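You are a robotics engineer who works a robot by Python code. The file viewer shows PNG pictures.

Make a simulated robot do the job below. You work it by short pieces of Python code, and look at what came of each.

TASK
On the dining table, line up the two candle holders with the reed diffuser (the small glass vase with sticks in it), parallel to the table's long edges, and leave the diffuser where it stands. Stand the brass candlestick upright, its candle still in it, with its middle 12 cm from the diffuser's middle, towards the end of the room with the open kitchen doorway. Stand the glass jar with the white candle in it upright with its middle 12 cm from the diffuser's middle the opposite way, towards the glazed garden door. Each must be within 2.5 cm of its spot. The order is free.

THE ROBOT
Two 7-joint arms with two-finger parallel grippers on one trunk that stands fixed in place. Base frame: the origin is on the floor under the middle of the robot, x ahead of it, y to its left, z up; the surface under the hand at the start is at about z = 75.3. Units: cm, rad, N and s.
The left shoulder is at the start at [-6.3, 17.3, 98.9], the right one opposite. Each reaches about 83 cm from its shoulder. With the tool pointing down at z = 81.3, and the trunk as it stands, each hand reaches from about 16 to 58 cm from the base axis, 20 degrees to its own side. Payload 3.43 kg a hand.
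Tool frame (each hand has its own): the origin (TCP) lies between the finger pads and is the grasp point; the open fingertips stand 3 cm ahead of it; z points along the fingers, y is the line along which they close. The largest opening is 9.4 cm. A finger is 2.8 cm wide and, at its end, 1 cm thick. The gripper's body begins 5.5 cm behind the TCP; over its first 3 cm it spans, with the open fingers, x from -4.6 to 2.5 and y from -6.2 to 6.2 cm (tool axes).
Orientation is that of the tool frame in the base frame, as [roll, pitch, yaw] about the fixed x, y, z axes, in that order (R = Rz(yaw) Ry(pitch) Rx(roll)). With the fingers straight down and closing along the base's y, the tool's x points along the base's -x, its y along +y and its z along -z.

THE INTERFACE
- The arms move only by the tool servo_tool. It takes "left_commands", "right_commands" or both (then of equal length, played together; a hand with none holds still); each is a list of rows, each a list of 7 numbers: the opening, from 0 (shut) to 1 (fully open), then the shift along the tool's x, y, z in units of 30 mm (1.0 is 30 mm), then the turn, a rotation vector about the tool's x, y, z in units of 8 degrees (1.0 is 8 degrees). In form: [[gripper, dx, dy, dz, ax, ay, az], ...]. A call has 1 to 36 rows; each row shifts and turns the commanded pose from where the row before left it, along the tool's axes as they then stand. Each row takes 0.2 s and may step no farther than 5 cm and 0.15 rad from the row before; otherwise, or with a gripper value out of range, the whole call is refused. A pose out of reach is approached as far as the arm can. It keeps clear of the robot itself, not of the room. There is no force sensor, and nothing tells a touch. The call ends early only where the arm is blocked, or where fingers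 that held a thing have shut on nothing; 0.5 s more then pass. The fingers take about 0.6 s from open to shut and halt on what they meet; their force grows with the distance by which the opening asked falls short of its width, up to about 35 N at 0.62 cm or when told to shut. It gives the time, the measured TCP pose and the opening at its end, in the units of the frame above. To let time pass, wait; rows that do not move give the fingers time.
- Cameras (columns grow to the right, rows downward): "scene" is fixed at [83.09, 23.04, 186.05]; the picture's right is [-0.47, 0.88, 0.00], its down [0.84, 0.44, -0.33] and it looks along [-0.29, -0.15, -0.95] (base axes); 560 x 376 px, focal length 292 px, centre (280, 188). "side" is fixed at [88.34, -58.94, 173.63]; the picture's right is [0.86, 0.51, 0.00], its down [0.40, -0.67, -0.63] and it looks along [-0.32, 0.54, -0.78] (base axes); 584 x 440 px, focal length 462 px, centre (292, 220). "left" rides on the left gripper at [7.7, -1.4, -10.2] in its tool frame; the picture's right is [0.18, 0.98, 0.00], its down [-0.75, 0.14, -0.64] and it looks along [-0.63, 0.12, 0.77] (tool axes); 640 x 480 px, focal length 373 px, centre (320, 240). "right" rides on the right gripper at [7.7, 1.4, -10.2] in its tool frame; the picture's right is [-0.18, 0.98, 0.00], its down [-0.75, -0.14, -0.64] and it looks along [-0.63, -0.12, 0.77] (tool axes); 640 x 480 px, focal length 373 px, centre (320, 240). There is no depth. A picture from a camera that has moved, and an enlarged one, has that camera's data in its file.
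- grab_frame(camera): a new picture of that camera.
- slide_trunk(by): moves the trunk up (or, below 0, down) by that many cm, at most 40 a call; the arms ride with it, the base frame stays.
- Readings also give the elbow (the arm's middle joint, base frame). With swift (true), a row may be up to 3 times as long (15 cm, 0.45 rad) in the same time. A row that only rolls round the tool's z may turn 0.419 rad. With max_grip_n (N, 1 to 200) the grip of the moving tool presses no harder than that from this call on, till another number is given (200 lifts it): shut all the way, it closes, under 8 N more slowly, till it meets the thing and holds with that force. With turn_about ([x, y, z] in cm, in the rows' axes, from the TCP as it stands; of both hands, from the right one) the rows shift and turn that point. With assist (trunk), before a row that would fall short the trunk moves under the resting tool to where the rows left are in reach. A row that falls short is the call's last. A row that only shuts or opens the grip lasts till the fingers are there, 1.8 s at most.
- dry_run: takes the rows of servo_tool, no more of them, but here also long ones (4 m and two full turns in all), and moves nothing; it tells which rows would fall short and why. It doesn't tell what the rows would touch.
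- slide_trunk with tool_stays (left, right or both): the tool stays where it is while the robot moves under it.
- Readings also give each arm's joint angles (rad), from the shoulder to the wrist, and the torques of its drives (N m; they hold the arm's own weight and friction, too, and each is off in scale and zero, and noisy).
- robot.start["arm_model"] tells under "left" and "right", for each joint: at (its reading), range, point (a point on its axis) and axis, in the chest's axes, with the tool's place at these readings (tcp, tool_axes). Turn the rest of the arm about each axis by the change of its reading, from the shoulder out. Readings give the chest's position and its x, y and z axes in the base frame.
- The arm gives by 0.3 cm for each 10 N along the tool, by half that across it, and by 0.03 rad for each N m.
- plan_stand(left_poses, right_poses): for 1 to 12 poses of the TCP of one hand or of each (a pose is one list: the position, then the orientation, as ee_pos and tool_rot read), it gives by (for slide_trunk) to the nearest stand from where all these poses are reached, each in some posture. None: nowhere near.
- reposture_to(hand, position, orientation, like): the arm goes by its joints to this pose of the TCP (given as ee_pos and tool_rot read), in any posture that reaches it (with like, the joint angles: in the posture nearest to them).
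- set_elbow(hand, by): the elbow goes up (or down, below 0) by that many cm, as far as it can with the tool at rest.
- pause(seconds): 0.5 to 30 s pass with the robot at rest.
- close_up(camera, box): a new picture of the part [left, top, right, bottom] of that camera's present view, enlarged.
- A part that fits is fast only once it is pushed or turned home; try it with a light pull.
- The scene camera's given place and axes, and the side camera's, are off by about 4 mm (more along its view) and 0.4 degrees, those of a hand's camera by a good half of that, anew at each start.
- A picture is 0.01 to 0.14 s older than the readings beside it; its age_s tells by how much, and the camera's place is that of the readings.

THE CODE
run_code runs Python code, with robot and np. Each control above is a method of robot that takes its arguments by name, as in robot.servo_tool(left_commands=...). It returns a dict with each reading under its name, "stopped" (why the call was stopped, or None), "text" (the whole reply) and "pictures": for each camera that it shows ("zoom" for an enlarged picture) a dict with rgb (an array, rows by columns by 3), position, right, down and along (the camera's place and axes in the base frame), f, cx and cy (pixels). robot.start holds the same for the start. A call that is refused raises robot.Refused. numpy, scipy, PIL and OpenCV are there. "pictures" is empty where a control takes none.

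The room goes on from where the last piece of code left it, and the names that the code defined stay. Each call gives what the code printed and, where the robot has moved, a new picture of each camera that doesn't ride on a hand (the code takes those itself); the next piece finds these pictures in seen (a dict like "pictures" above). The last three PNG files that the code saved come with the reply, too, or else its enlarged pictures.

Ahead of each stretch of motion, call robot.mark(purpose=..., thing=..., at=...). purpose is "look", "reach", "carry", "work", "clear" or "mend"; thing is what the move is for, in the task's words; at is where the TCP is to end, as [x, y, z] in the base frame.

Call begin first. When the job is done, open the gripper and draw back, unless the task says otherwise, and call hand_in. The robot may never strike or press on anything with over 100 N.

Request:
begin()

```text
The code runs in /workdir/runs/start0.
time: 0.0
left_ee_pos: [36.13, 3.64, 106.13]
left_tool_rot: [3.141, 0.002, -3.141]
left_gripper_width: 9.38
left_joint angles: [-0.649, 0.372, -0.105, 1.375, -0.342, 1.454, 0.574]
left_joint torques: [-5.13, -11.31, 1.81, -5.21, 0.04, -0.05, 0.06]
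left_elbow: [10.62, 19.02, 126.51]
right_ee_pos: [32.09, -28.72, 99.85]
right_tool_rot: [-3.141, 0.0, 3.14]
right_gripper_width: 9.38
right_joint angles: [0.271, 0.037, 0.237, 1.749, -0.375, 1.208, 0.047]
right_joint torques: [-2.42, -11.19, 2.49, -5.46, 0.02, -0.03, 0.02]
right_elbow: [2.95, -28.94, 127.68]
trunk travel left (down, up): [-26.7, 6.8]
chest position: [-9.13, 0.02, 99.42]
chest axes: [[0.9882, -0.0004, -0.153], [0.0004, 1.0, 0.0], [0.153, -0.0001, 0.9882]]
at 0 s; pictures: scene, side
```

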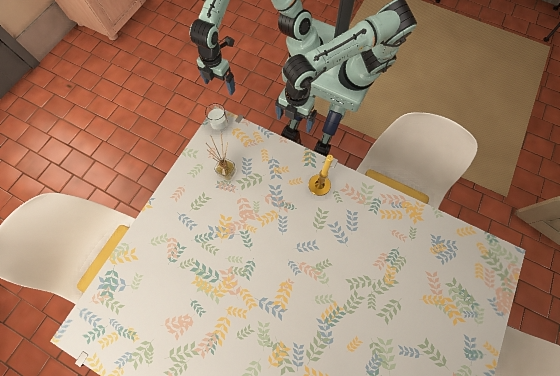

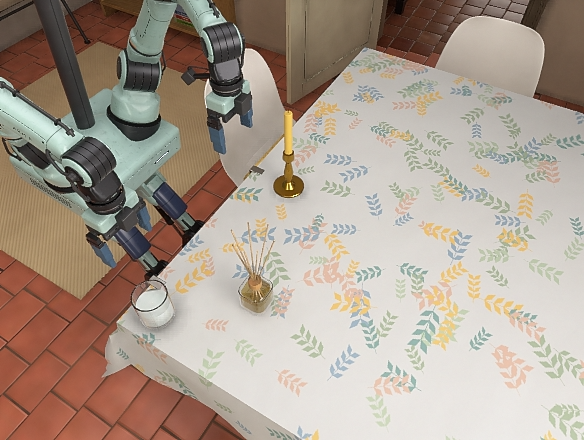

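```python
from PIL import Image
import json
print(robot.start.keys())
for k,p in robot.start['pictures'].items():
    print(k,{a:b for a,b in p.items() if a!='rgb'})
def save(p,name,scale=1):
    im=Image.fromarray(p['rgb'])
    if scale!=1: im=im.resize((int(im.width*scale),int(im.height*scale)),Image.LANCZOS)
    im.save(name)
save(robot.start['pictures']['scene'],'scene.png',2.5)
save(robot.start['pictures']['side'],'side.png',2.5)
r=robot.grab_frame(camera='left'); L0=r['pictures']['left']
r=robot.grab_frame(camera='right'); R0=r['pictures']['right']
Image.fromarray(np.hstack([L0['rgb'],R0['rgb']])).save('hands.png')
print(robot.start['arm_model'])
```

```text
dict_keys(['stopped', 'text', 'time', 'left_ee_pos', 'left_tool_rot', 'left_gripper_width', 'left_joint angles', 'left_joint torques', 'left_elbow', 'right_ee_pos', 'right_tool_rot', 'right_gripper_width', 'right_joint angles', 'right_joint torques', 'right_elbow', 'trunk travel left (down, up)', 'chest position', 'chest axes', 'pictures', 'arm_model'])
scene {'position': array([ 83.09,  23.04, 186.05]), 'right': array([-0.468 ,  0.8837,  0.    ]), 'down': array([ 0.8357,  0.4426, -0.3251]), 'along': array([-0.2873, -0.1522, -0.9457]), 'f': 292.0, 'cx': 280.0, 'cy': 188.0, 'age_s': 0.126}
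right {'position': array([ 24.22, -27.24, 110.11]), 'right': array([ 1.851e-01,  9.827e-01, -9.000e-04]), 'down': array([ 0.7541, -0.1413,  0.6414]), 'along': array([ 0.6301, -0.1195, -0.7672]), 'f': 373.1, 'cx': 320.0, 'cy': 240.0, 'age_s': 0.13}
left {'position': array([ 28.42,   2.37, 116.28]), 'right': array([-0.1823,  0.9832,  0.001 ]), 'down': array([0.7538, 0.1392, 0.6422]), 'along': array([ 0.6313,  0.1178, -0.7665]), 'f': 373.1, 'cx': 320.0, 'cy': 240.0, 'age_s': 0.111}
side {'position': array([ 88.34, -58.94, 173.63]), 'right': array([0.861 , 0.5087, 0.    ]), 'down': array([ 0.397 , -0.672 , -0.6252]), 'along': array([-0.318 ,  0.5383, -0.7805]), 'f': 461.7, 'cx': 292.0, 'cy': 220.0, 'age_s': 0.115}
{'left': {'at': [-0.64926, 0.37176, -0.10472, 1.37567, -0.34243, 1.45334, 0.57352], 'range': [[-2.25147, 2.25147], [-1.46608, 2.05949], [-2.56563, 2.56563], [0.03491, 2.56563], [-2.86234, 2.86234], [-2.00713, 2.00713], [-3.00197, 3.00197]], 'point': [[3.0, 11.92, -14.85], [3.0, 17.34, 0.0], [5.8, 18.44, 9.19], [15.17, 18.96, 30.02], [23.65, 14.62, 33.56], [40.69, 3.71, 33.8], [41.76, 3.71, 26.89]], 'axis': [[0.0, 0.3429, 0.9394], [0.6046, 0.7483, -0.2731], [-0.2893, -0.1132, -0.9505], [0.5237, 0.8125, -0.2562], [-0.8422, 0.5391, -0.0119], [0.5365, 0.8398, 0.0832], [-0.1531, 0.0, 0.9882]], 'slides': [False, False, False, False, False, False, False], 'tcp': [43.83, 3.71, 13.55], 'tool_axes': [[-0.9882, 0.0002, -0.1531], [0.0002, 1.0, 0.0001], [0.1531, 0.0, -0.9882]]}, 'right': {'at': [0.27035, 0.037, 0.23806, 1.74795, -0.37455, 1.2069, 0.04782], 'range': [[-2.25147, 2.25147], [-1.46608, 2.05949], [-2.56563, 2.56563], [0.03491, 2.56563], [-2.86234, 2.86234], [-2.00713, 2.00713], [-3.00197, 3.00197]], 'point': [[3.0, -11.92, -14.85], [3.0, -17.34, 0.0], [3.35, -20.75,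 9.05], [7.7, -28.75, 30.0], [17.75, -29.57, 31.25], [37.52, -28.67, 27.02], [38.59, -28.67, 20.1]], 'axis': [[0.0, 0.3429, -0.9394], [0.267, 0.9053, 0.3305], [0.0357, -0.352, 0.9353], [0.0325, 0.9358, 0.3509], [0.9769, 0.0445, -0.209], [-0.047, 0.9989, -0.0073], [0.1529, 0.0, -0.9883]], 'slides': [False, False, False, False, False, False, False], 'tcp': [40.65, -28.67, 6.76], 'tool_axes': [[-0.9883, 0.0003, -0.1529], [0.0003, 1.0, 0.0], [0.1529, 0.0, -0.9883]]}}
at 0 s; pictures: scene.png, side.png, hands.png
```

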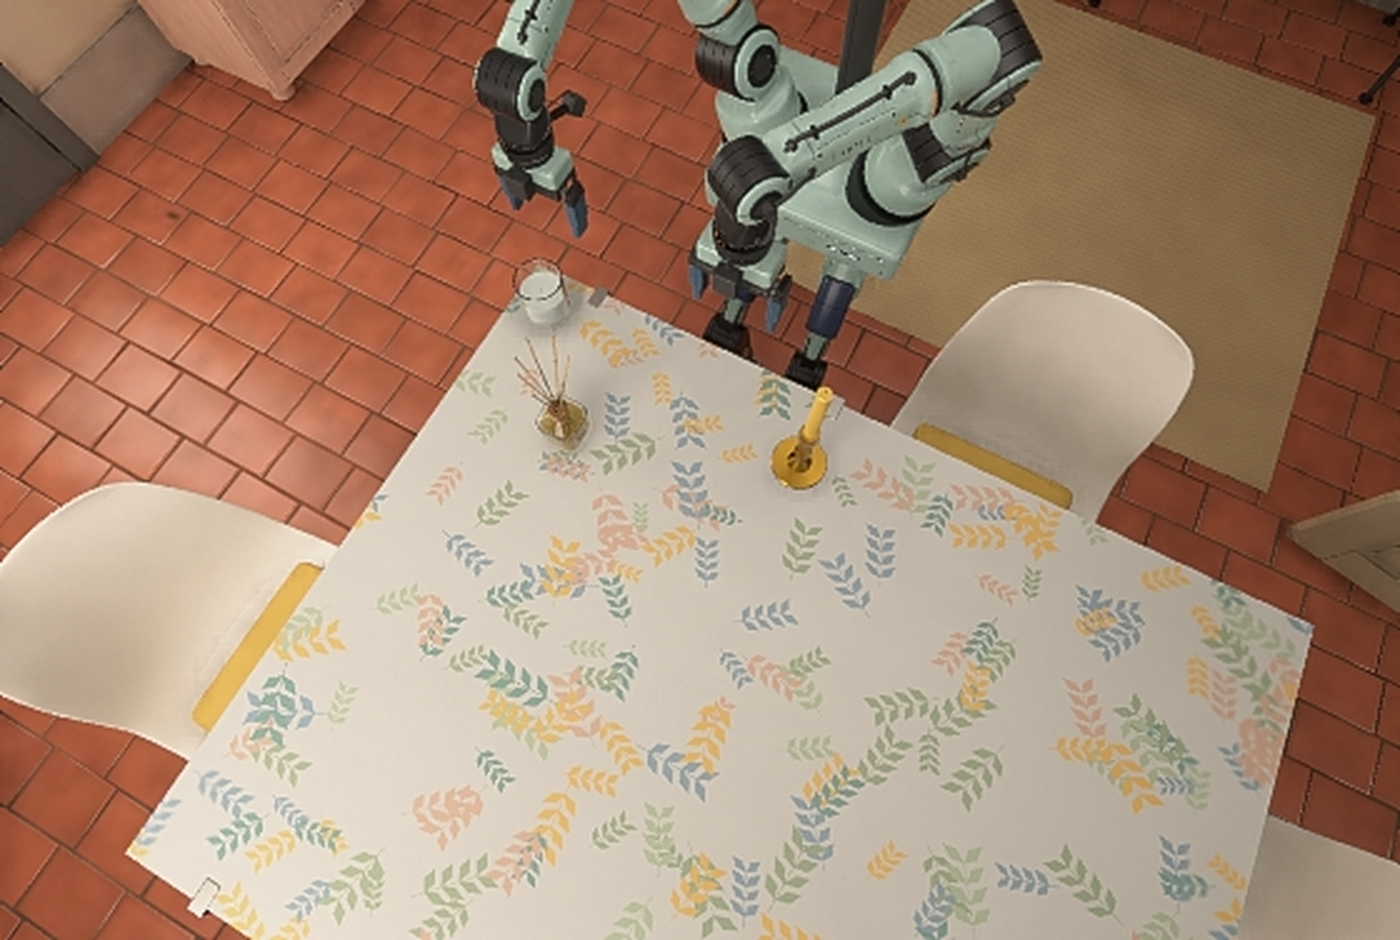

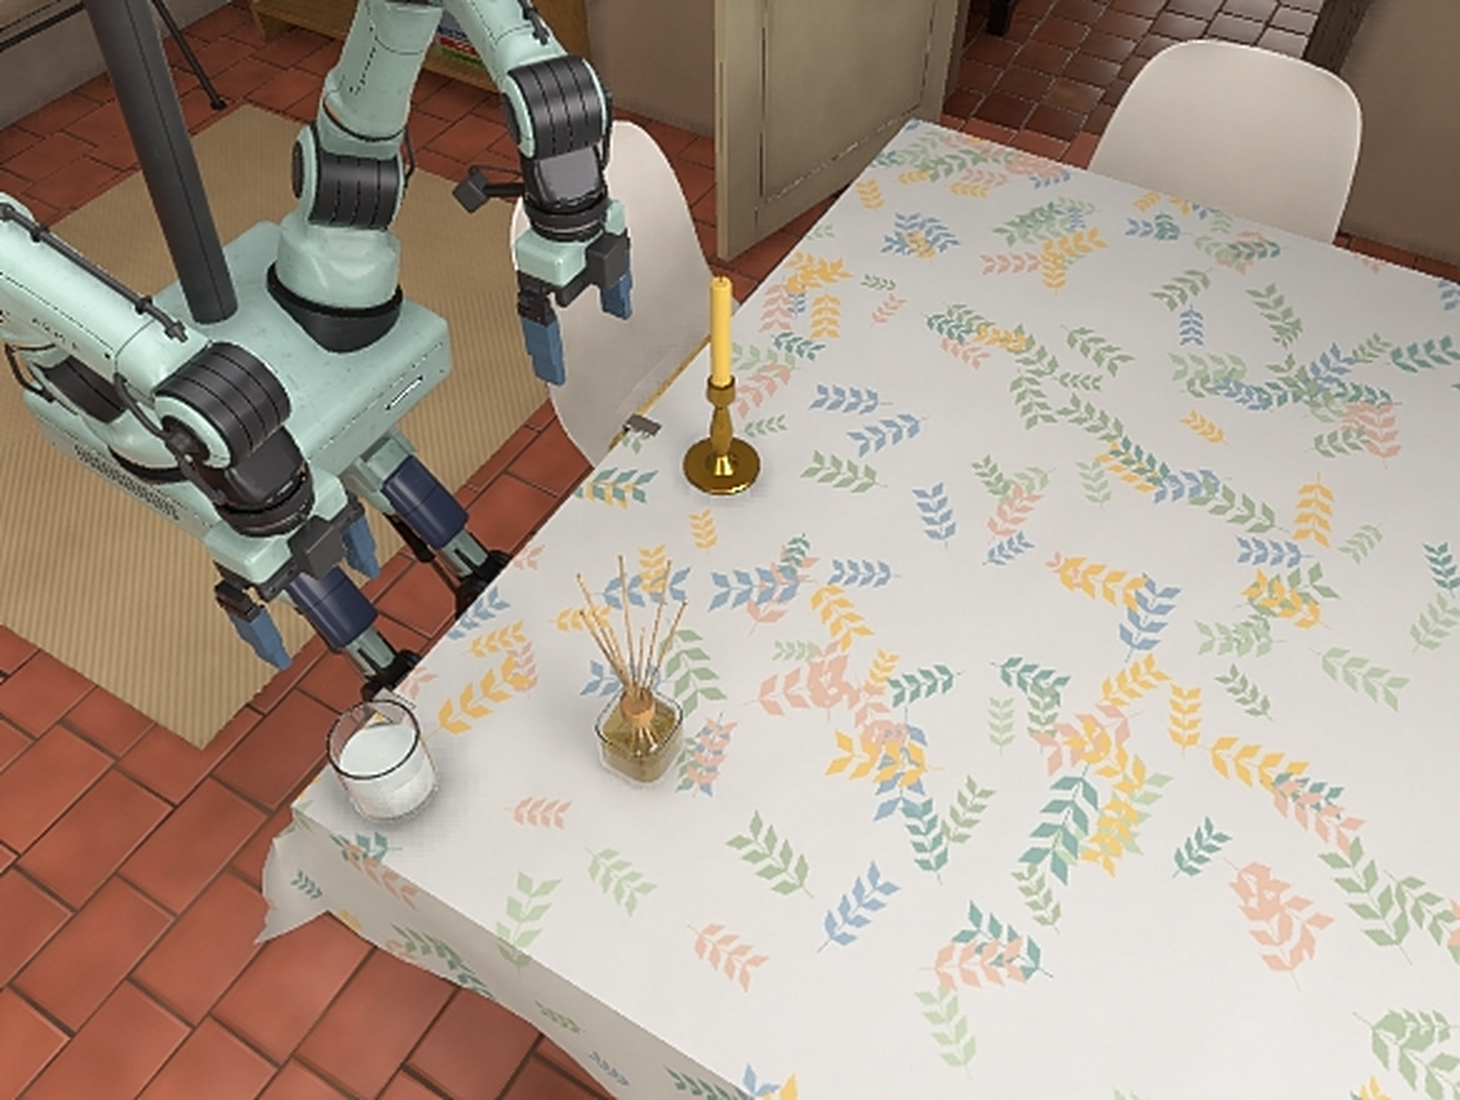

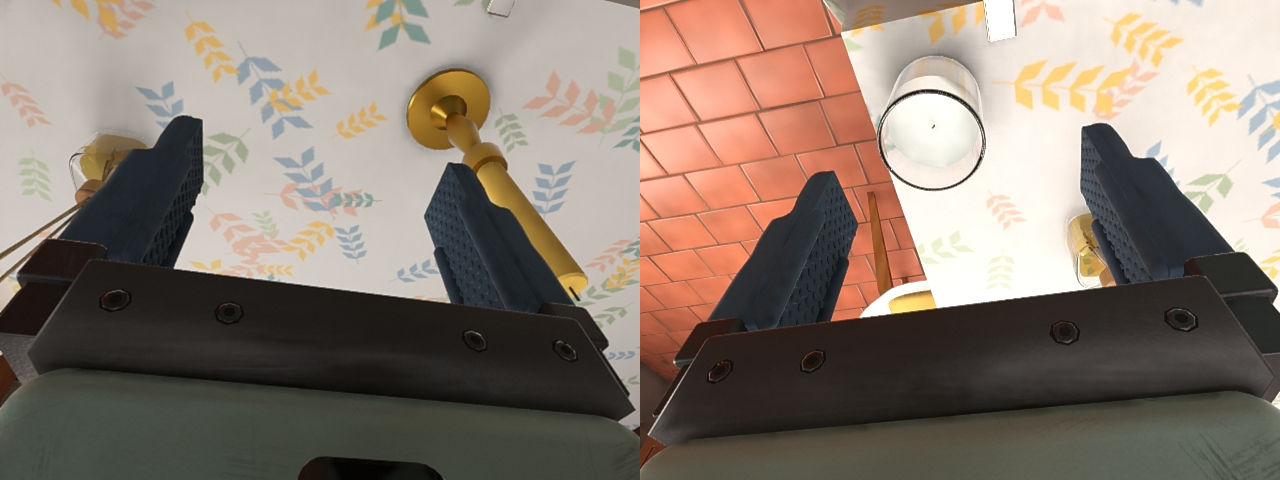

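```python
def ray(p,u,v):
    d=np.array(p['along'])+np.array(p['right'])*(u-p['cx'])/p['f']+np.array(p['down'])*(v-p['cy'])/p['f']
    return np.array(p['position']),d/np.linalg.norm(d)
def onz(p,u,v,z=75.3):
    o,d=ray(p,u,v); return o+d*(z-o[2])/d[2]
def proj(p,X):
    X=np.array(X,float)-np.array(p['position'])
    z=X@np.array(p['along'])
    return np.stack([p['cx']+p['f']*(X@np.array(p['right']))/z,p['cy']+p['f']*(X@np.array(p['down']))/z],-1)
def tri(obs):
    A=np.zeros((3,3));b=np.zeros(3)
    for p,u,v in obs:
        o,d=ray(p,u,v);M=np.eye(3)-np.outer(d,d);A+=M;b+=M@o
    X=np.linalg.solve(A,b)
    return X,[np.round(proj(p,X)-[u,v],1) for p,u,v in obs]
SC=robot.start['pictures']['scene'];SD=robot.start['pictures']['side']
for n,(u,v) in dict(near0=(600,291),near1=(1313,624),c2=(126,853),e1=(500,318),far=(1238,938),far2=(245,938)).items():
    print(n,onz(SC,u/2.5,v/2.5))
for n,(u,v) in dict(c0=(291,804),c1=(912,119),e1=(775,1098),far=(1458,282)).items():
    print(n,onz(SD,u/2.5,v/2.5))
Z={}
def zoom(cam,box,name):
    r=robot.close_up(camera=cam,box=box); p=r['pictures']['zoom']; Z[name]=p; save(p,name+'.png'); print(name,p['rgb'].shape,p['f'],p['cx'],p['cy']); return p
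zoom('side',[240,100,340,205],'sd_cs')
zoom('side',[205,215,305,320],'sd_df')
zoom('side',[110,260,200,345],'sd_jar')
```

```text
near0 [ 28.33951121 -25.78590572  75.3       ]
near1 [28.05872559 97.64288676 75.3       ]
c2 [134.59684354 -37.96126793  75.3       ]
e1 [ 41.07480847 -38.32193248  75.3       ]
far [73.83501381 98.16019479 75.3       ]
far2 [134.92427969 -17.19148097  75.3       ]
c0 [ 28.56471319 -37.8462346   75.3       ]
c1 [28.93743329 97.3382058  75.3       ]
e1 [ 79.58239521 -37.11778622  75.3       ]
far [108.90340619  98.1762436   75.3       ]
sd_cs (440, 584, 3) 1934.8 300.4 502.9
sd_df (440, 584, 3) 1934.8 447.0 21.0
sd_jar (440, 584, 3) 2390.1 1001.2 -207.1
at 0 s; pictures: sd_cs.png, sd_df.png, sd_jar.png
```

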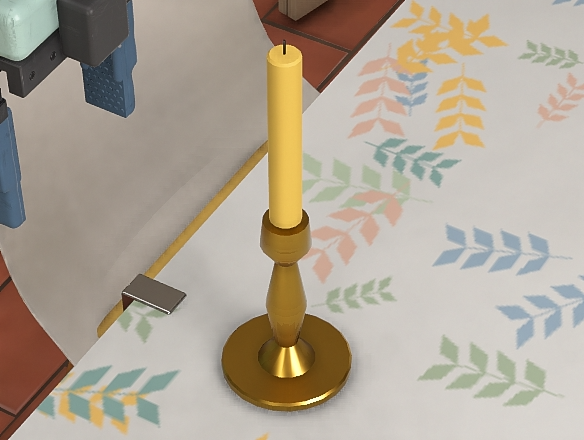

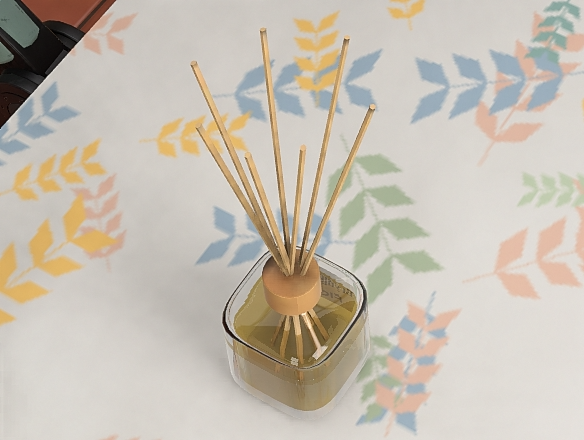

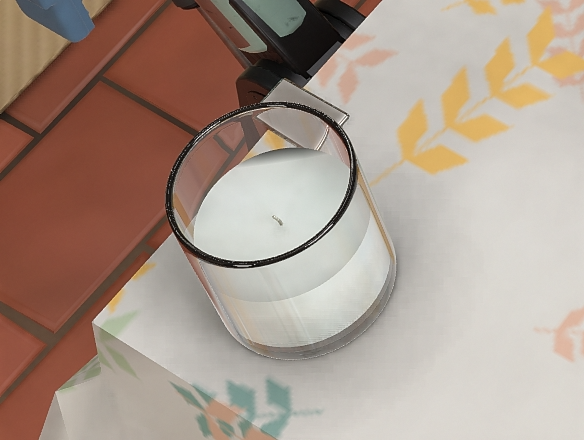

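```python
zoom('scene',[280,145,360,202],'sc_cs')
zoom('scene',[180,128,260,188],'sc_df')
zoom('scene',[180,92,255,142],'sc_jar')
```

```text
sc_cs (376, 560, 3) 1925.9 16.1 283.6
sc_df (376, 560, 3) 1829.6 656.0 376.0
sc_jar (376, 560, 3) 2180.0 746.7 718.1
at 0 s; pictures: sc_cs.png, sc_df.png, sc_jar.png
```

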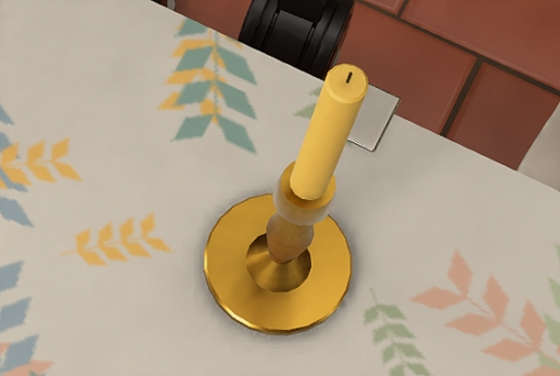

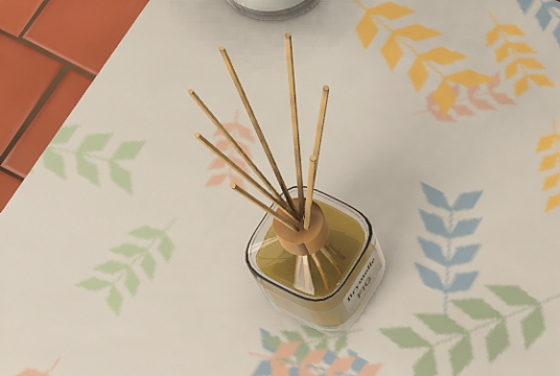

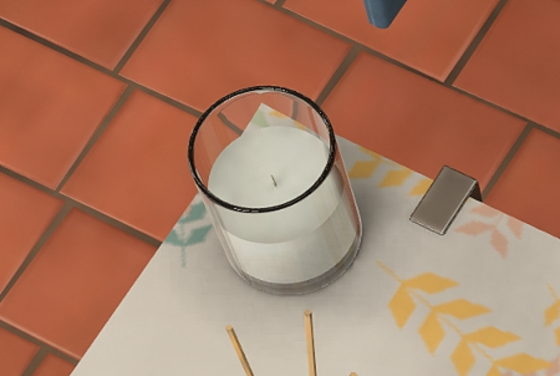

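```python
zoom('scene',[0,0,160,110],'sc_end')
zoom('side',[270,0,584,130],'sd_end')
zoom('right',[190,20,400,210],'r_jar')
```

```text
sc_end (376, 560, 3) 998.0 957.1 642.6
sd_end (440, 584, 3) 858.7 40.9 409.2
r_jar (480, 640, 3) 942.6 383.2 555.8
at 0 s; pictures: sc_end.png, sd_end.png, r_jar.png
```

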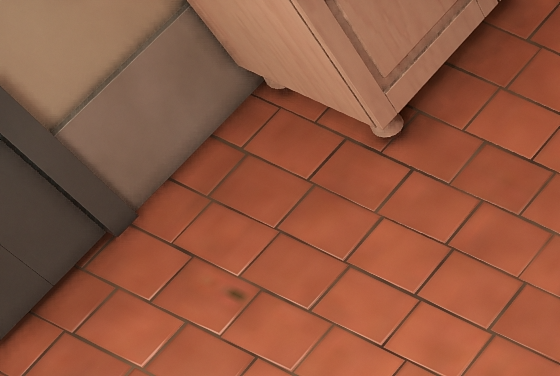

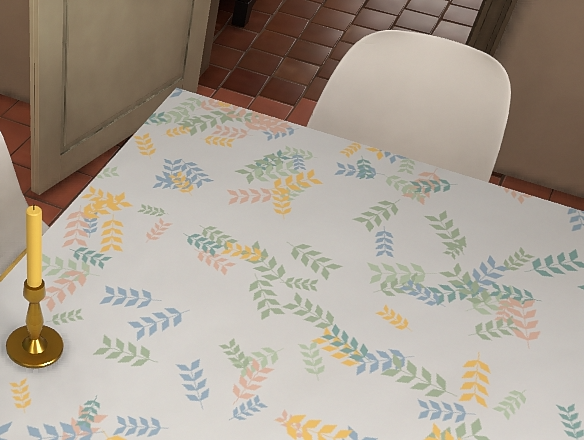

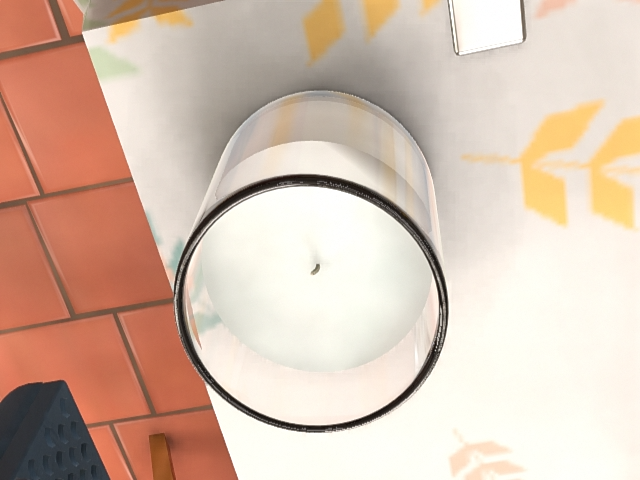

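```python
from scipy.optimize import least_squares
print('cs top',tri([(Z['sd_cs'],285,54),(Z['sc_cs'],347,82)]))
print('cs base',tri([(Z['sd_cs'],286.5,359),(Z['sc_cs'],278,261)]))
print('cs cup top',tri([(Z['sd_cs'],286,221),(Z['sc_cs'],307,185)]))
print('df neck top',tri([(Z['sd_df'],291,273),(Z['sc_df'],298,218)]))
print('df shoulder',tri([(Z['sd_df'],295,307),(Z['sc_df'],309,243)]))
print('jar rim',tri([(Z['sd_jar'],262,184),(Z['sc_jar'],262,149),(Z['r_jar'],311,303)]))
print('jar wick',tri([(Z['sd_jar'],281,224),(Z['sc_jar'],276,186),(Z['r_jar'],317,263)]))
def fitcirc(obs,x0):
    def f(x):
        return [np.linalg.norm(onz(p,u,v,x[2])[:2]-x[:2])-x[3] for p,pts in obs for u,v in pts]
    s=least_squares(f,x0); return np.round(s.x,2),np.round(s.fun,2)
print(fitcirc([(Z['sd_jar'],[(166,207),(358,165),(280,101),(240,268),(198,129),(326,240)]),(Z['sc_jar'],[(187,155),(336,146),(265,85),(255,213)]),(Z['r_jar'],[(174,303),(449,310),(310,174),(315,433)])],[35,-32,84,4]))
print(fitcirc([(Z['sd_cs'],[(222,360),(352,358),(287,405),(250,322)]),(Z['sc_cs'],[(205,258),(352,268),(275,329),(262,196)])],[40,12,76,4]))
zoom('left',[390,50,620,310],'l_cs')
zoom('left',[0,90,200,290],'l_df')
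zoom('right',[390,170,510,300],'r_df')
```

```text
cs top (array([ 41.30182348,  18.75622808, 102.12817856]), [array([-1.4, -1. ]), array([-0.8,  2. ])])
cs base (array([41.18525609, 18.71879796, 76.1666165 ]), [array([-2. , -1.3]), array([-1.1,  2.6])])
cs cup top (array([41.31160498, 18.72829307, 88.98664463]), [array([-1.1, -0.8]), array([-0.6,  1.5])])
df neck top (array([ 53.75864717, -16.87866018,  85.16492691]), [array([-1.9, -1.1]), array([-0.7,  1.8])])
df shoulder (array([ 53.77102777, -16.84113703,  81.53342548]), [array([-1. , -0.7]), array([-0.4,  1. ])])
jar rim (array([ 35.69651363, -31.61369452,  84.33540367]), [array([-3.4,  0.3]), array([2.7, 2. ]), array([-1.4,  4.2])])
jar wick (array([ 35.80020748, -31.60683178,  80.97021846]), [array([-1.7, -0.2]), array([0.5, 1. ]), array([-0.1,  1. ])])
(array([ 35.87, -31.6 ,  84.63,   4.02]), array([-0.12,  0.05, -0.04, -0.03,  0.07,  0.21,  0.02, -0.04,  0.13,
       -0.13, -0.08, -0.01,  0.03, -0.06]))
(array([41.23, 18.75, 76.2 ,  4.37]), array([-0.03,  0.21, -0.  , -0.2 ,  0.  ,  0.15, -0.25,  0.13]))
l_cs (480, 640, 3) 688.8 49.2 350.8
l_df (480, 640, 3) 895.5 768.0 360.0
r_df (480, 640, 3) 1377.7 -160.0 258.5
at 0 s; pictures: l_cs.png, l_df.png, r_df.png
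```

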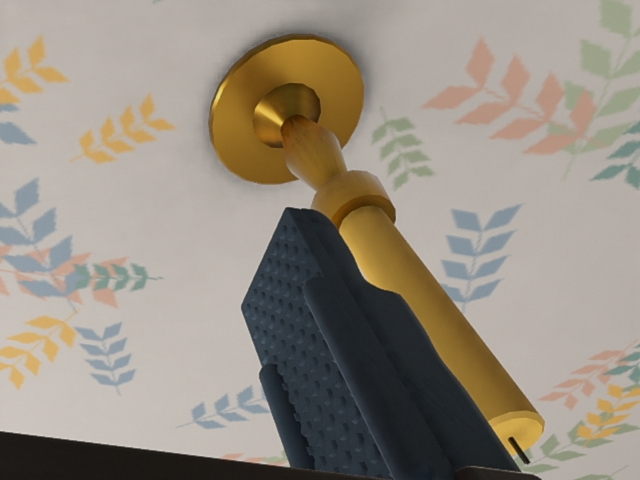

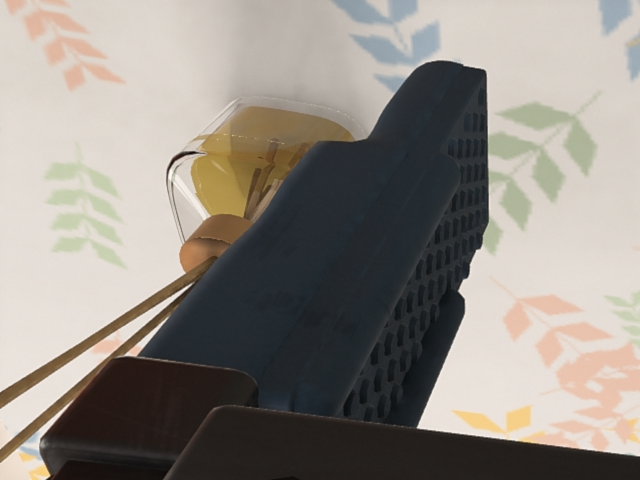

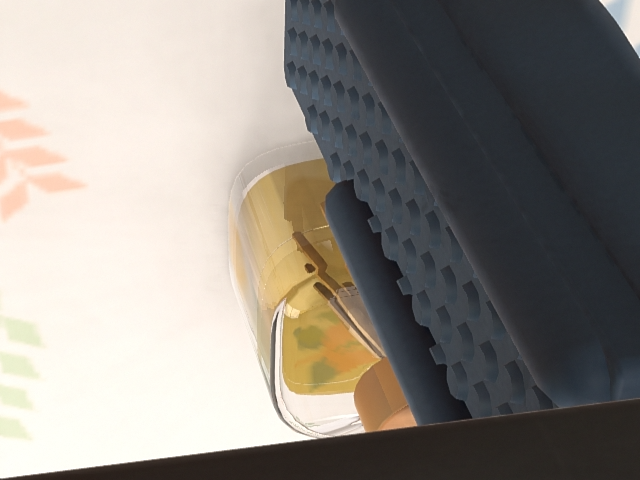

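```python
A=[(194,64),(263,30),(347,39),(372,107),(303,146),(248,154),(198,128)]
B=[(222,48),(288,35),(326,87),(314,157),(233,185),(197,135),(191,92)]
for a in A:
    for b in B:
        X,e=tri([(Z['sd_df'],*a),(Z['sc_df'],*b)])
        if np.abs(e).max()<6: print(a,b,np.round(X,1),e)
# candlestick profile
p=Z['sd_cs']
for z in np.arange(75,103,1): print(z,np.round(proj(p,[41.27,18.73,z]),1),end='; ')
print()
print('px/cm',p['f']/((np.array([41.27,18.73,86])-p['position'])@p['along']))
print(tri([(Z['sd_cs'],285,54),(Z['sc_cs'],347,82),(Z['l_cs'],512,438)]))
print(tri([(Z['sd_cs'],286.5,359),(Z['sc_cs'],278,261),(Z['l_cs'],286,112)]))
zoom('side',[260,140,320,205],'sd_cs2')
```

```text
(194, 64) (288, 35) [ 49.4 -16.8 100.4] [array([-1.1, -0.7]), array([-0.4,  1.2])]
(263, 30) (222, 48) [ 53.8 -16.8 105.8] [array([-2.4, -1.6]), array([-0.8,  2.5])]
(263, 30) (326, 87) [ 51.1 -13.5 100.4] [array([-0.9, -0.6]), array([-0.4,  1. ])]
(347, 39) (314, 157) [ 54.9 -11.9 100.5] [array([-1.3, -0.9]), array([-0.5,  1.4])]
(372, 107) (233, 185) [ 58.1 -14.7 100.5] [array([-0.4, -0.3]), array([-0.2,  0.4])]
(303, 146) (197, 135) [ 56.5 -18.1 100.2] [array([0.2, 0. ]), array([ 0. , -0.1])]
(248, 154) (191, 92) [ 54.5 -19.7 100.2] [array([-0. , -0.1]), array([-0.1,  0.1])]
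(198, 128) (222, 48) [ 51.6 -19.7 100.1] [array([-1.1, -0.7]), array([-0.4,  1.1])]
(198, 128) (326, 87) [ 48.5 -16.3  93.8] [array([0.4, 0.2]), array([ 0.1, -0.4])]
75 [285.7 369.6]; 76 [285.6 359.7]; 77 [285.5 349.7]; 78 [285.4 339.6]; 79 [285.3 329.3]; 80 [285.3 319. ]; 81 [285.2 308.5]; 82 [285.1 297.9]; 83 [285.  287.2]; 84 [284.9 276.3]; 85 [284.8 265.3]; 86 [284.7 254.1]; 87 [284.6 242.8]; 88 [284.5 231.4]; 89 [284.4 219.8]; 90 [284.3 208.1]; 91 [284.2 196.2]; 92 [284.1 184.2]; 93 [284. 172.]; 94 [283.9 159.7]; 95 [283.8 147.2]; 96 [283.6 134.5]; 97 [283.5 121.7]; 98 [283.4 108.7]; 99 [283.3  95.5]; 100 [283.2  82.1]; 101 [283.1  68.5]; 102 [282.9  54.8]; 
px/cm 15.456978359175759
(array([ 41.14916386,  18.88602227, 101.9702248 ]), [array([-2.5, -0.9]), array([2.4, 2. ]), array([-5.7,  1.7])])
(array([41.04425986, 18.8560109 , 75.96679277]), [array([-2.8, -1.4]), array([1.5, 2.8]), array([-2.8,  1.2])])
sd_cs2 (440, 584, 3) 3125.5 305.5 541.5
at 0 s; pictures: sd_cs2.png
```

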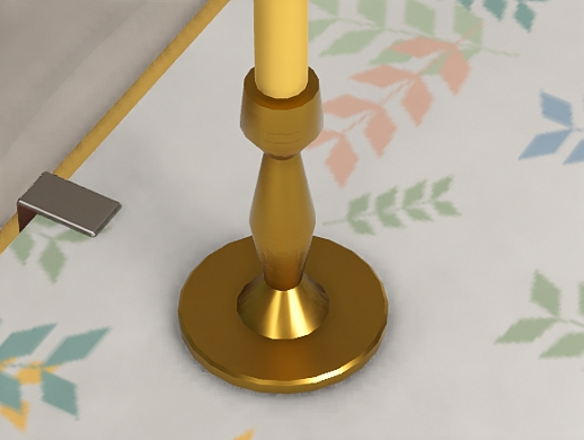

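```python
from scipy.spatial.transform import Rotation as Ro, Slerp, RotationSpline
from scipy.interpolate import PchipInterpolator
state=dict(robot.start)
def upd(r):
    for k,v in r.items():
        if k not in('pictures',): state[k]=v
    return r
def pose(h): return np.array(state[h+'_ee_pos'],float),Ro.from_euler('xyz',state[h+'_tool_rot'])
def ori(tilt,yaw=0):
    t=np.radians(tilt)
    M=np.array([[-np.cos(t),0,-np.sin(t)],[0,1,0],[np.sin(t),0,-np.cos(t)]]).T
    return Ro.from_euler('z',yaw,degrees=True)*Ro.from_matrix(M)
def path(start,wps,g0,v=2.2,w=0.09,nmin=3):
    # smooth path through waypoints (pos,rot,grip), eased at both ends
    P=np.array([start[0]]+[np.array(a[0],float) for a in wps]); Rs=[start[1]]+[a[1] for a in wps]; G=[g0]+[a[2] for a in wps]
    d=[max(np.linalg.norm(P[i+1]-P[i])/v,(Rs[i].inv()*Rs[i+1]).magnitude()/w,0.05) for i in range(len(P)-1)]
    s=np.r_[0,np.cumsum(d)]
    n=max(nmin,int(np.ceil(s[-1]+2)))
    wt=np.ones(n); wt[0]=wt[-1]=0.35
    if n>4: wt[1]=wt[-2]=0.7
    t=np.clip(np.cumsum(wt)/wt.sum()*s[-1],0,s[-1])
    pp=PchipInterpolator(s,P)(t); rr=Slerp(s,Ro.concatenate(Rs))(t); gg=np.interp(t,s,G)
    return [(pp[i],rr[i],float(gg[i])) for i in range(n)]
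def rows(start,pts):
    p,R=start; out=[]
    for q,Q,g in pts:
        out.append([float(g)]+[float(a) for a in R.inv().apply(np.array(q)-p)/3.0]+[float(a) for a in (R.inv()*Q).as_rotvec()/np.radians(8)])
        p,R=np.array(q,float),Q
    return out
def show(h):
    print('t',state['time'],'stopped',state['stopped'],{k:state[h+'_'+k] for k in['ee_pos','tool_rot','gripper_width','joint angles','joint torques','elbow']}, state['chest position'])
def go(h,wps,g0,v=2.2,w=0.09,nmin=3,**kw):
    st=pose(h); rr=rows(st,path(st,wps,g0,v,w,nmin))
    r=upd(robot.servo_tool(**{h+'_commands':rr},**kw)); print(len(rr),'rows'); show(h); return r
D=np.array([53.75,-16.85]); JT=D+[0,-12]; CT=D+[0,12]
J=np.array([35.8,-31.6]); C=np.array([41.15,18.8])
for tilt in (15,25):
    Q=ori(tilt); zt=Q.apply([0,0,1]); g=np.r_[J,82.0]; t=np.r_[JT,82.0]
    pts=[(g-9*zt,Q,1),(g,Q,1),(g+[0,0,4],Q,1),(t+[0,0,4],Q,1),(t,Q,1),(t-10*zt,Q,1)]
    print(tilt,robot.dry_run(right_commands=rows(pose('right'),pts))['text'])
for tilt,y0,y1 in ((70,0,-20),(65,0,-20),(70,15,-15),(70,-10,-20)):
    Q=ori(tilt,y0);Q1=ori(tilt,y1); zt=Q.apply([0,0,1]); g=np.r_[C,87.6]; t=np.r_[CT,87.6]
    pts=[(g-8*zt,Q,1),(g,Q,1),(g+[0,0,4],Q,1),(t+[0,0,4],Q1,1),(t,Q1,1),(t-10*Q1.apply([0,0,1]),Q1,1)]
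    print(tilt,y0,y1,robot.dry_run(left_commands=rows(pose('left'),pts))['text'])
```

```text
15 every row is in reach
25 every row is in reach
70 0 -20 left hand would fall short: row 1, 2 (row 1: joint 4 at its end (1 is at the shoulder); short by 4.7 cm and 0.262 rad; another posture of the arm reaches the last pose; with assist the robot looks for a place from which the rows are in reach)
65 0 -20 left hand would fall short: row 1, 2 (row 1: joint 4 at its end (1 is at the shoulder); short by 3.3 cm and 0.175 rad; another posture of the arm reaches the last pose; with assist the robot looks for a place from which the rows are in reach)
70 15 -15 left hand would fall short: row 1 (row 1: joint 4 at its end (1 is at the shoulder); short by 3.2 cm and 0.192 rad; another posture of the arm reaches the last pose; with assist the robot looks for a place from which the rows are in reach)
70 -10 -20 left hand would fall short: row 1, 2, 4, 5, 6 (row 1: joint 4, 5 at its end (1 is at the shoulder); short by 5.1 cm and 0.279 rad; another posture of the arm reaches the last pose; with assist the robot looks for a place from which the rows are in reach)
at 0 s; pictures: scene, side
```

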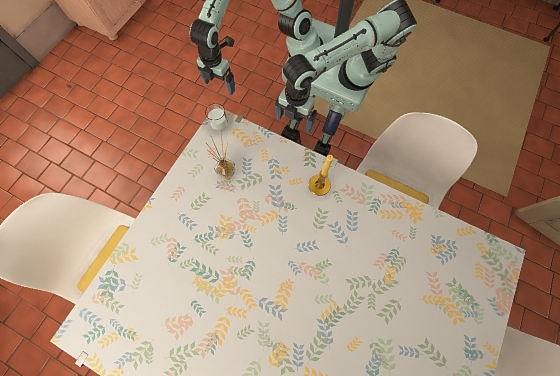

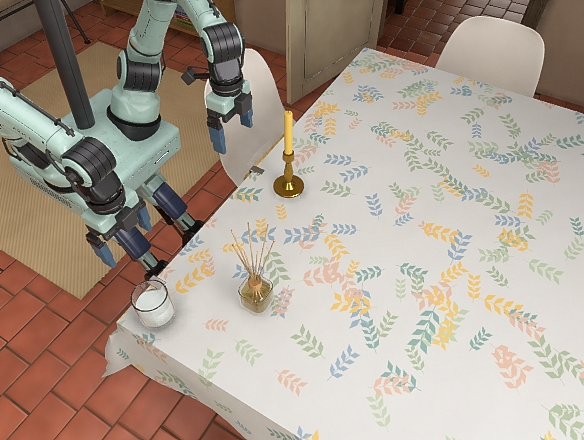

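```python
for tilt,y0,y1 in ((70,30,0),(70,40,0),(70,40,-10),(70,50,0),(65,35,-5),(75,45,0),(80,50,0)):
    Q=ori(tilt,y0);Q1=ori(tilt,y1); zt=Q.apply([0,0,1]); g=np.r_[C,87.6]; t=np.r_[CT,87.6]
    pts=[(g-8*zt,Q,1),(g,Q,1),(g+[0,0,4],Q,1),(t+[0,0,4],Q1,1),(t,Q1,1),(t-12*Q1.apply([0,0,1]),Q1,1)]
    print(tilt,y0,y1,robot.dry_run(left_commands=rows(pose('left'),pts))['text'])
```

```text
70 30 0 every row is in reach
70 40 0 every row is in reach
70 40 -10 every row is in reach
70 50 0 every row is in reach
65 35 -5 every row is in reach
75 45 0 every row is in reach
80 50 0 every row is in reach
at 0 s; pictures: scene, side
```

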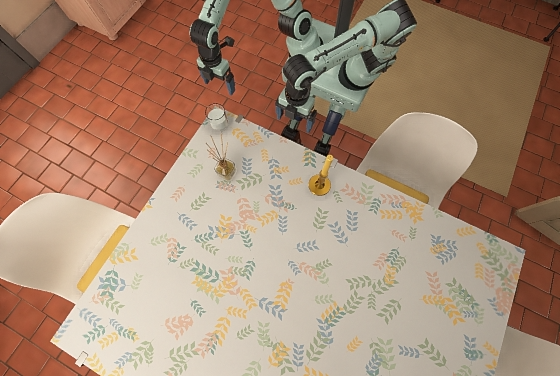

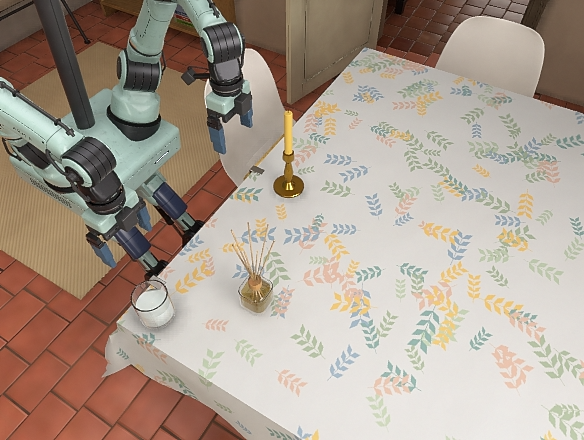

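```python
QJ=ori(20); zj=QJ.apply([0,0,1]); gJ=np.r_[J,82.0]
robot.mark(purpose='reach',thing='glass jar with the white candle',at=[float(a) for a in gJ])
go('right',[(gJ-8*zj,QJ,1)],1)
p=robot.grab_frame(camera='right')['pictures']['right']; R1=p
import cv2
def circ(c,z,r,n=60):
    a=np.linspace(0,2*np.pi,n,endpoint=False); return np.c_[c[0]+r*np.cos(a),c[1]+r*np.sin(a),np.full(n,z)]
def overlay(p,sets,name,scale=2):
    im=cv2.resize(np.ascontiguousarray(p['rgb']),None,fx=scale,fy=scale,interpolation=cv2.INTER_CUBIC)
    for S,col in sets:
        for u,v in proj(p,S): cv2.circle(im,(int(round(u*scale)),int(round(v*scale))),2,col,-1)
    Image.fromarray(im).save(name)
pp,RR=pose('right')
ft=np.array([pp+RR.apply([x,y,z]) for x in(-1.4,0,1.4) for y in(-4.69,4.69) for z in(0,3)])
overlay(p,[(circ(J,84.5,4.02),(0,255,0)),(circ(J,75.3,4.0),(0,0,255)),(ft,(255,0,0))],'r1.png')
```

```text
7 rows
t 1.9 stopped None {'ee_pos': [32.96, -31.58, 89.57], 'tool_rot': [3.141, 0.348, 3.14], 'gripper_width': 9.38, 'joint angles': [0.384, 0.035, 0.117, 2.119, -0.408, 0.436, -0.035], 'joint torques': [-2.31, -11.58, 2.36, -4.33, -0.1, -0.32, -0.03], 'elbow': [2.85, -29.36, 127.55]} [-9.13, 0.02, 99.42]
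at 2 s; pictures: scene, side, r1.png
```

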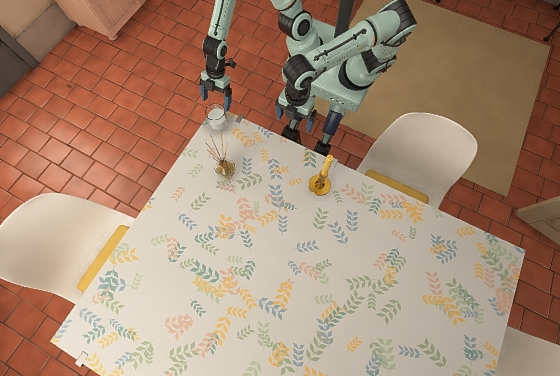

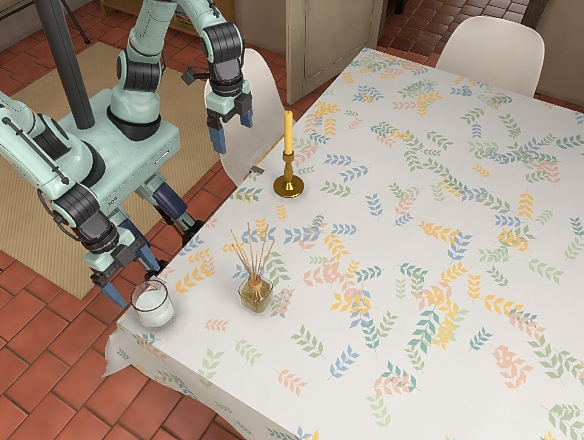

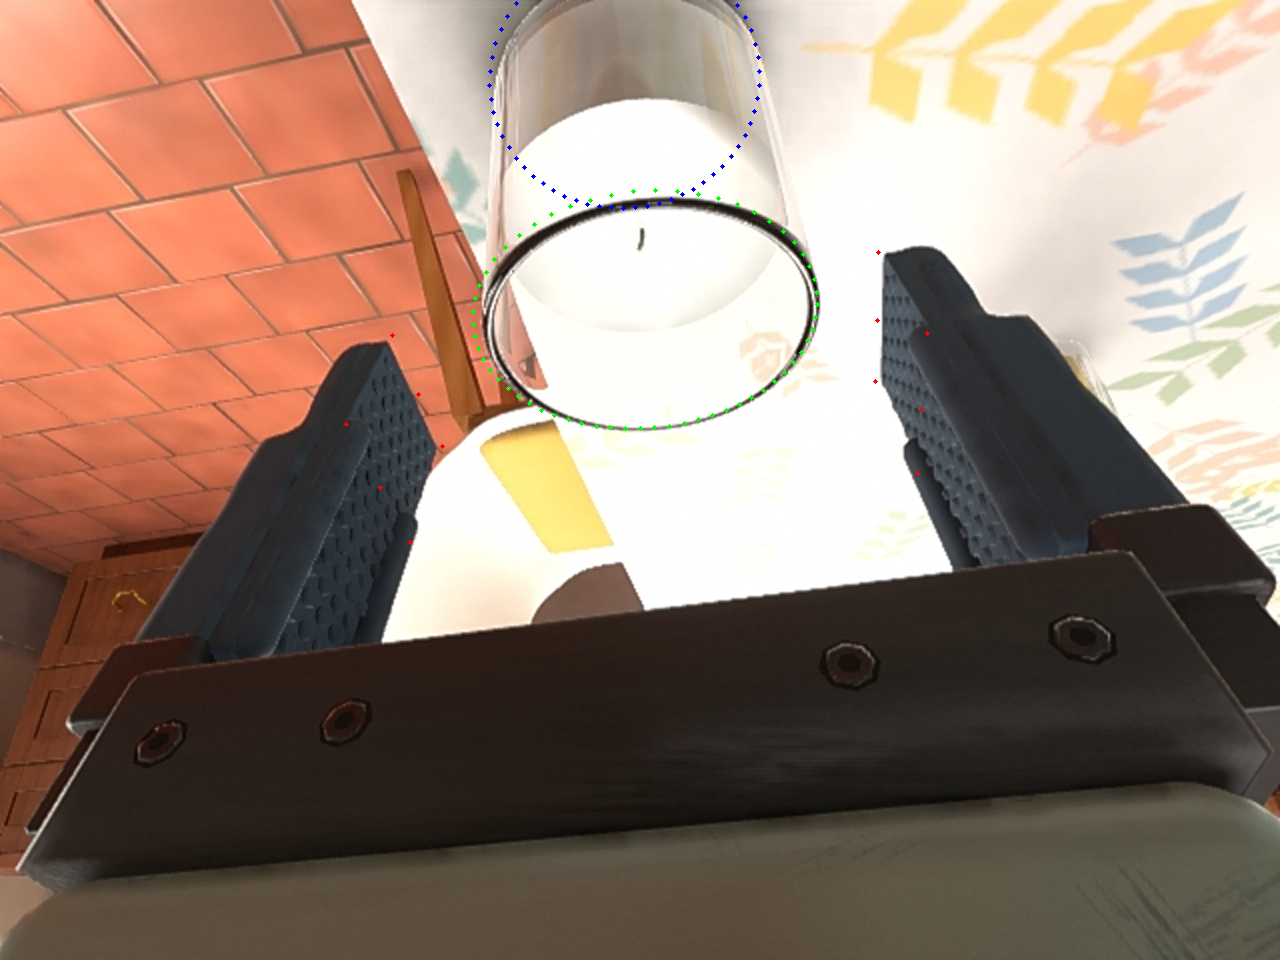

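```python
gJ=np.array([35.85,-31.54,82.0])
robot.mark(purpose='reach',thing='glass jar with the white candle',at=[float(a) for a in gJ])
go('right',[(gJ,QJ,1)],1,v=1.8)
upd(robot.servo_tool(right_commands=[[0,0,0,0,0,0,0]],max_grip_n=22)); show('right')
R2=robot.grab_frame(camera='right')['pictures']['right']; save(R2,'r2.png')
zoom('side',[85,235,205,345],'sd_jar2')
```

```text
7 rows
t 3.9 stopped None {'ee_pos': [35.76, -31.6, 82.19], 'tool_rot': [-3.141, 0.346, 3.141], 'gripper_width': 9.38, 'joint angles': [0.316, 0.269, 0.017, 2.068, -0.613, 0.265, 0.161], 'joint torques': [-2.68, -12.26, 2.44, -4.5, 0.0, -0.32, -0.05], 'elbow': [9.1, -31.15, 123.93]} [-9.13, 0.02, 99.42]
t 4.6 stopped None {'ee_pos': [35.76, -31.63, 82.2], 'tool_rot': [3.141, 0.346, 3.14], 'gripper_width': 8.41, 'joint angles': [0.316, 0.267, 0.017, 2.068, -0.613, 0.265, 0.161], 'joint torques': [-3.92, -12.68, 2.77, -2.88, 0.06, -0.32, 0.0], 'elbow': [9.1, -31.15, 123.93]} [-9.12, -0.0, 99.42]
sd_jar2 (440, 584, 3) 1846.9 880.0 -60.0
at 5 s; pictures: scene, side, r2.png, sd_jar2.png
```

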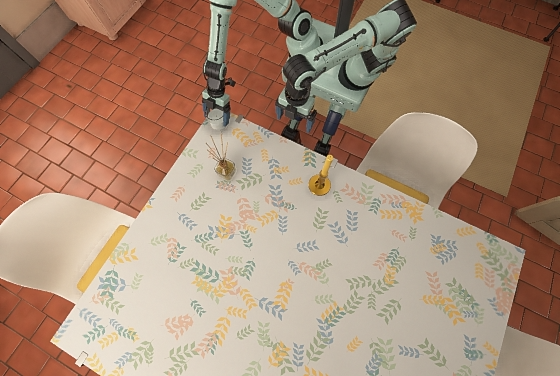

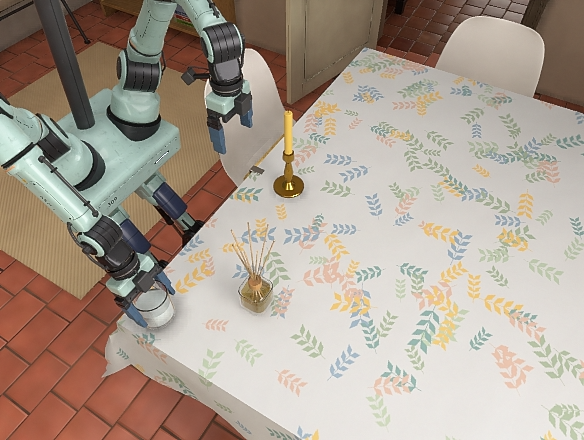

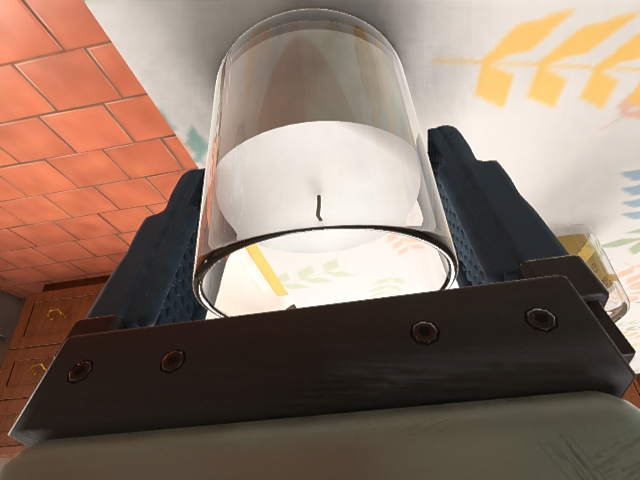

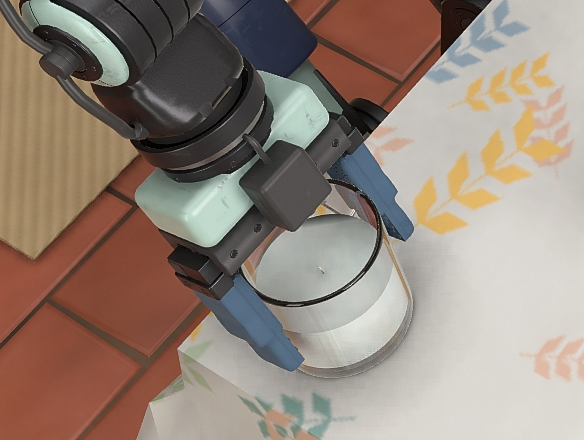

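```python
r=robot.grab_frame(camera='right'); print(r['text']); p=r['pictures']['right']
pp,RR=pose('right')
ft=np.array([pp+RR.apply([x,y,z]) for x in(-1.4,0,1.4) for y in(-4.2,4.2) for z in(0,3)])
overlay(p,[(circ(gJ,84.4,4.0),(0,255,0)),(circ(gJ,75.3,4.0),(0,0,255)),(ft,(255,0,0))],'r2.png')
```

```text
taken
at 5 s; pictures: r2.png
```

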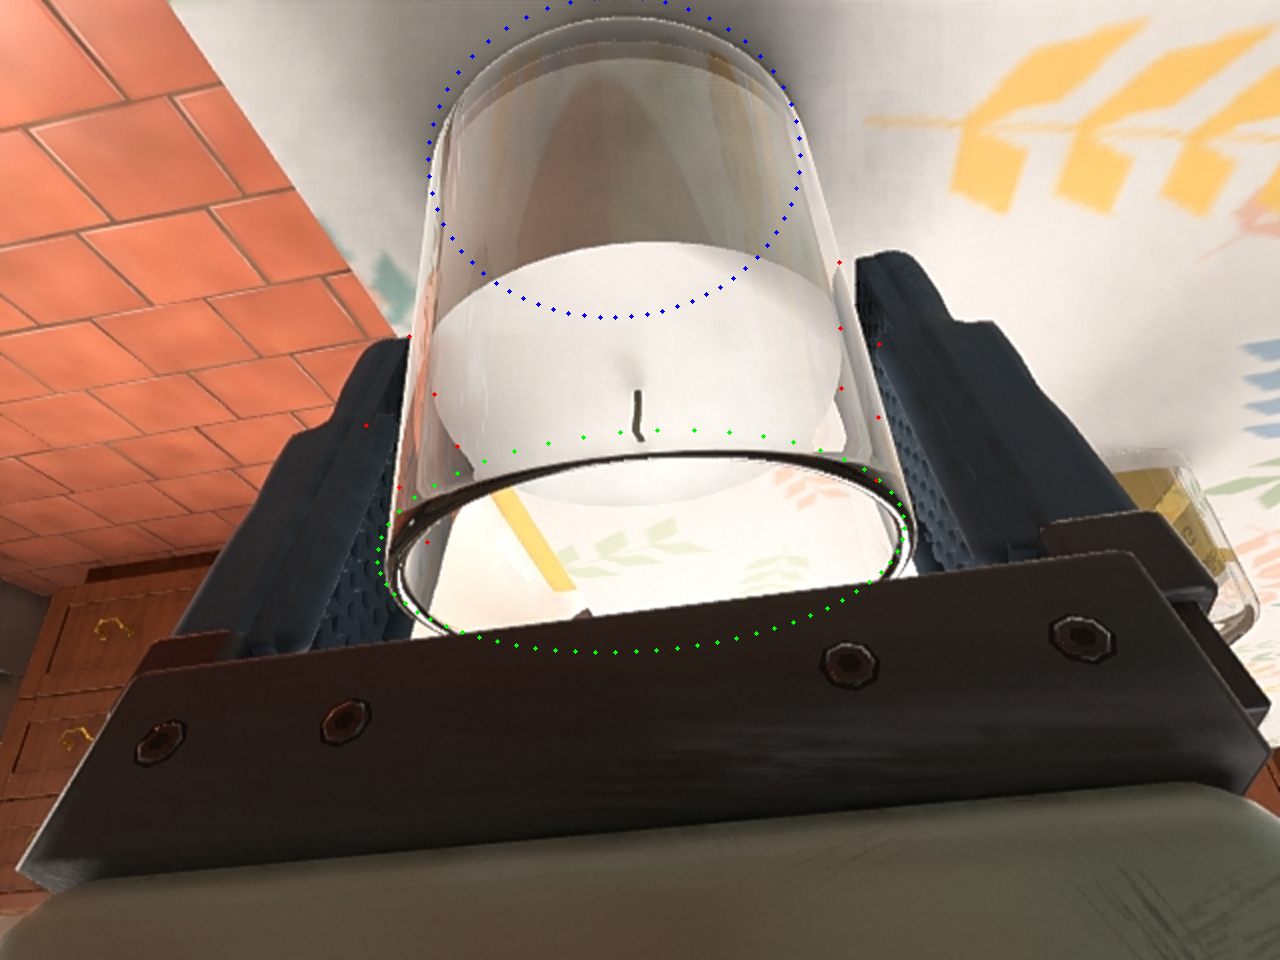

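```python
upd(robot.pause(seconds=0.5)); show('right')
R2=robot.grab_frame(camera='right')['pictures']['right']
print(tri([(Z['r_jar'],313,272),(R1,640/2,249/2),(R2,642/2,440/2)]))
print(tri([(Z['r_jar'],317,263),(R1,642/2,229/2),(R2,638/2,391/2)]))
zoom('scene',[190,90,245,135],'sc_jar2')
zoom('right',[380,100,560,300],'r_f1')
zoom('right',[110,140,290,340],'r_f2')
```

```text
t 5.1 stopped None {'ee_pos': [35.75, -31.61, 82.2], 'tool_rot': [-3.141, 0.346, 3.141], 'gripper_width': 8.37, 'joint angles': [0.312, 0.267, 0.014, 2.068, -0.614, 0.264, 0.164], 'joint torques': [-3.36, -12.14, 2.63, -3.02, 0.13, -0.23, 0.01], 'elbow': [9.15, -31.07, 124.07]} [-9.12, -0.0, 99.42]
(array([ 35.56149269, -31.49929538,  82.05781168]), [array([ 3.6, -1.7]), array([0.8, 1.2]), array([-4.6, -0.2])])
(array([ 35.79638204, -31.48234865,  80.92253916]), [array([ 3.8, -0.4]), array([-0.4, -0.8]), array([-2.8,  1.6])])
sc_jar2 (376, 560, 3) 2439.5 802.2 818.8
r_f1 (480, 640, 3) 895.5 -40.0 336.0
r_f2 (480, 640, 3) 895.5 608.0 240.0
at 5 s; pictures: scene, side, sc_jar2.png, r_f1.png, r_f2.png
```

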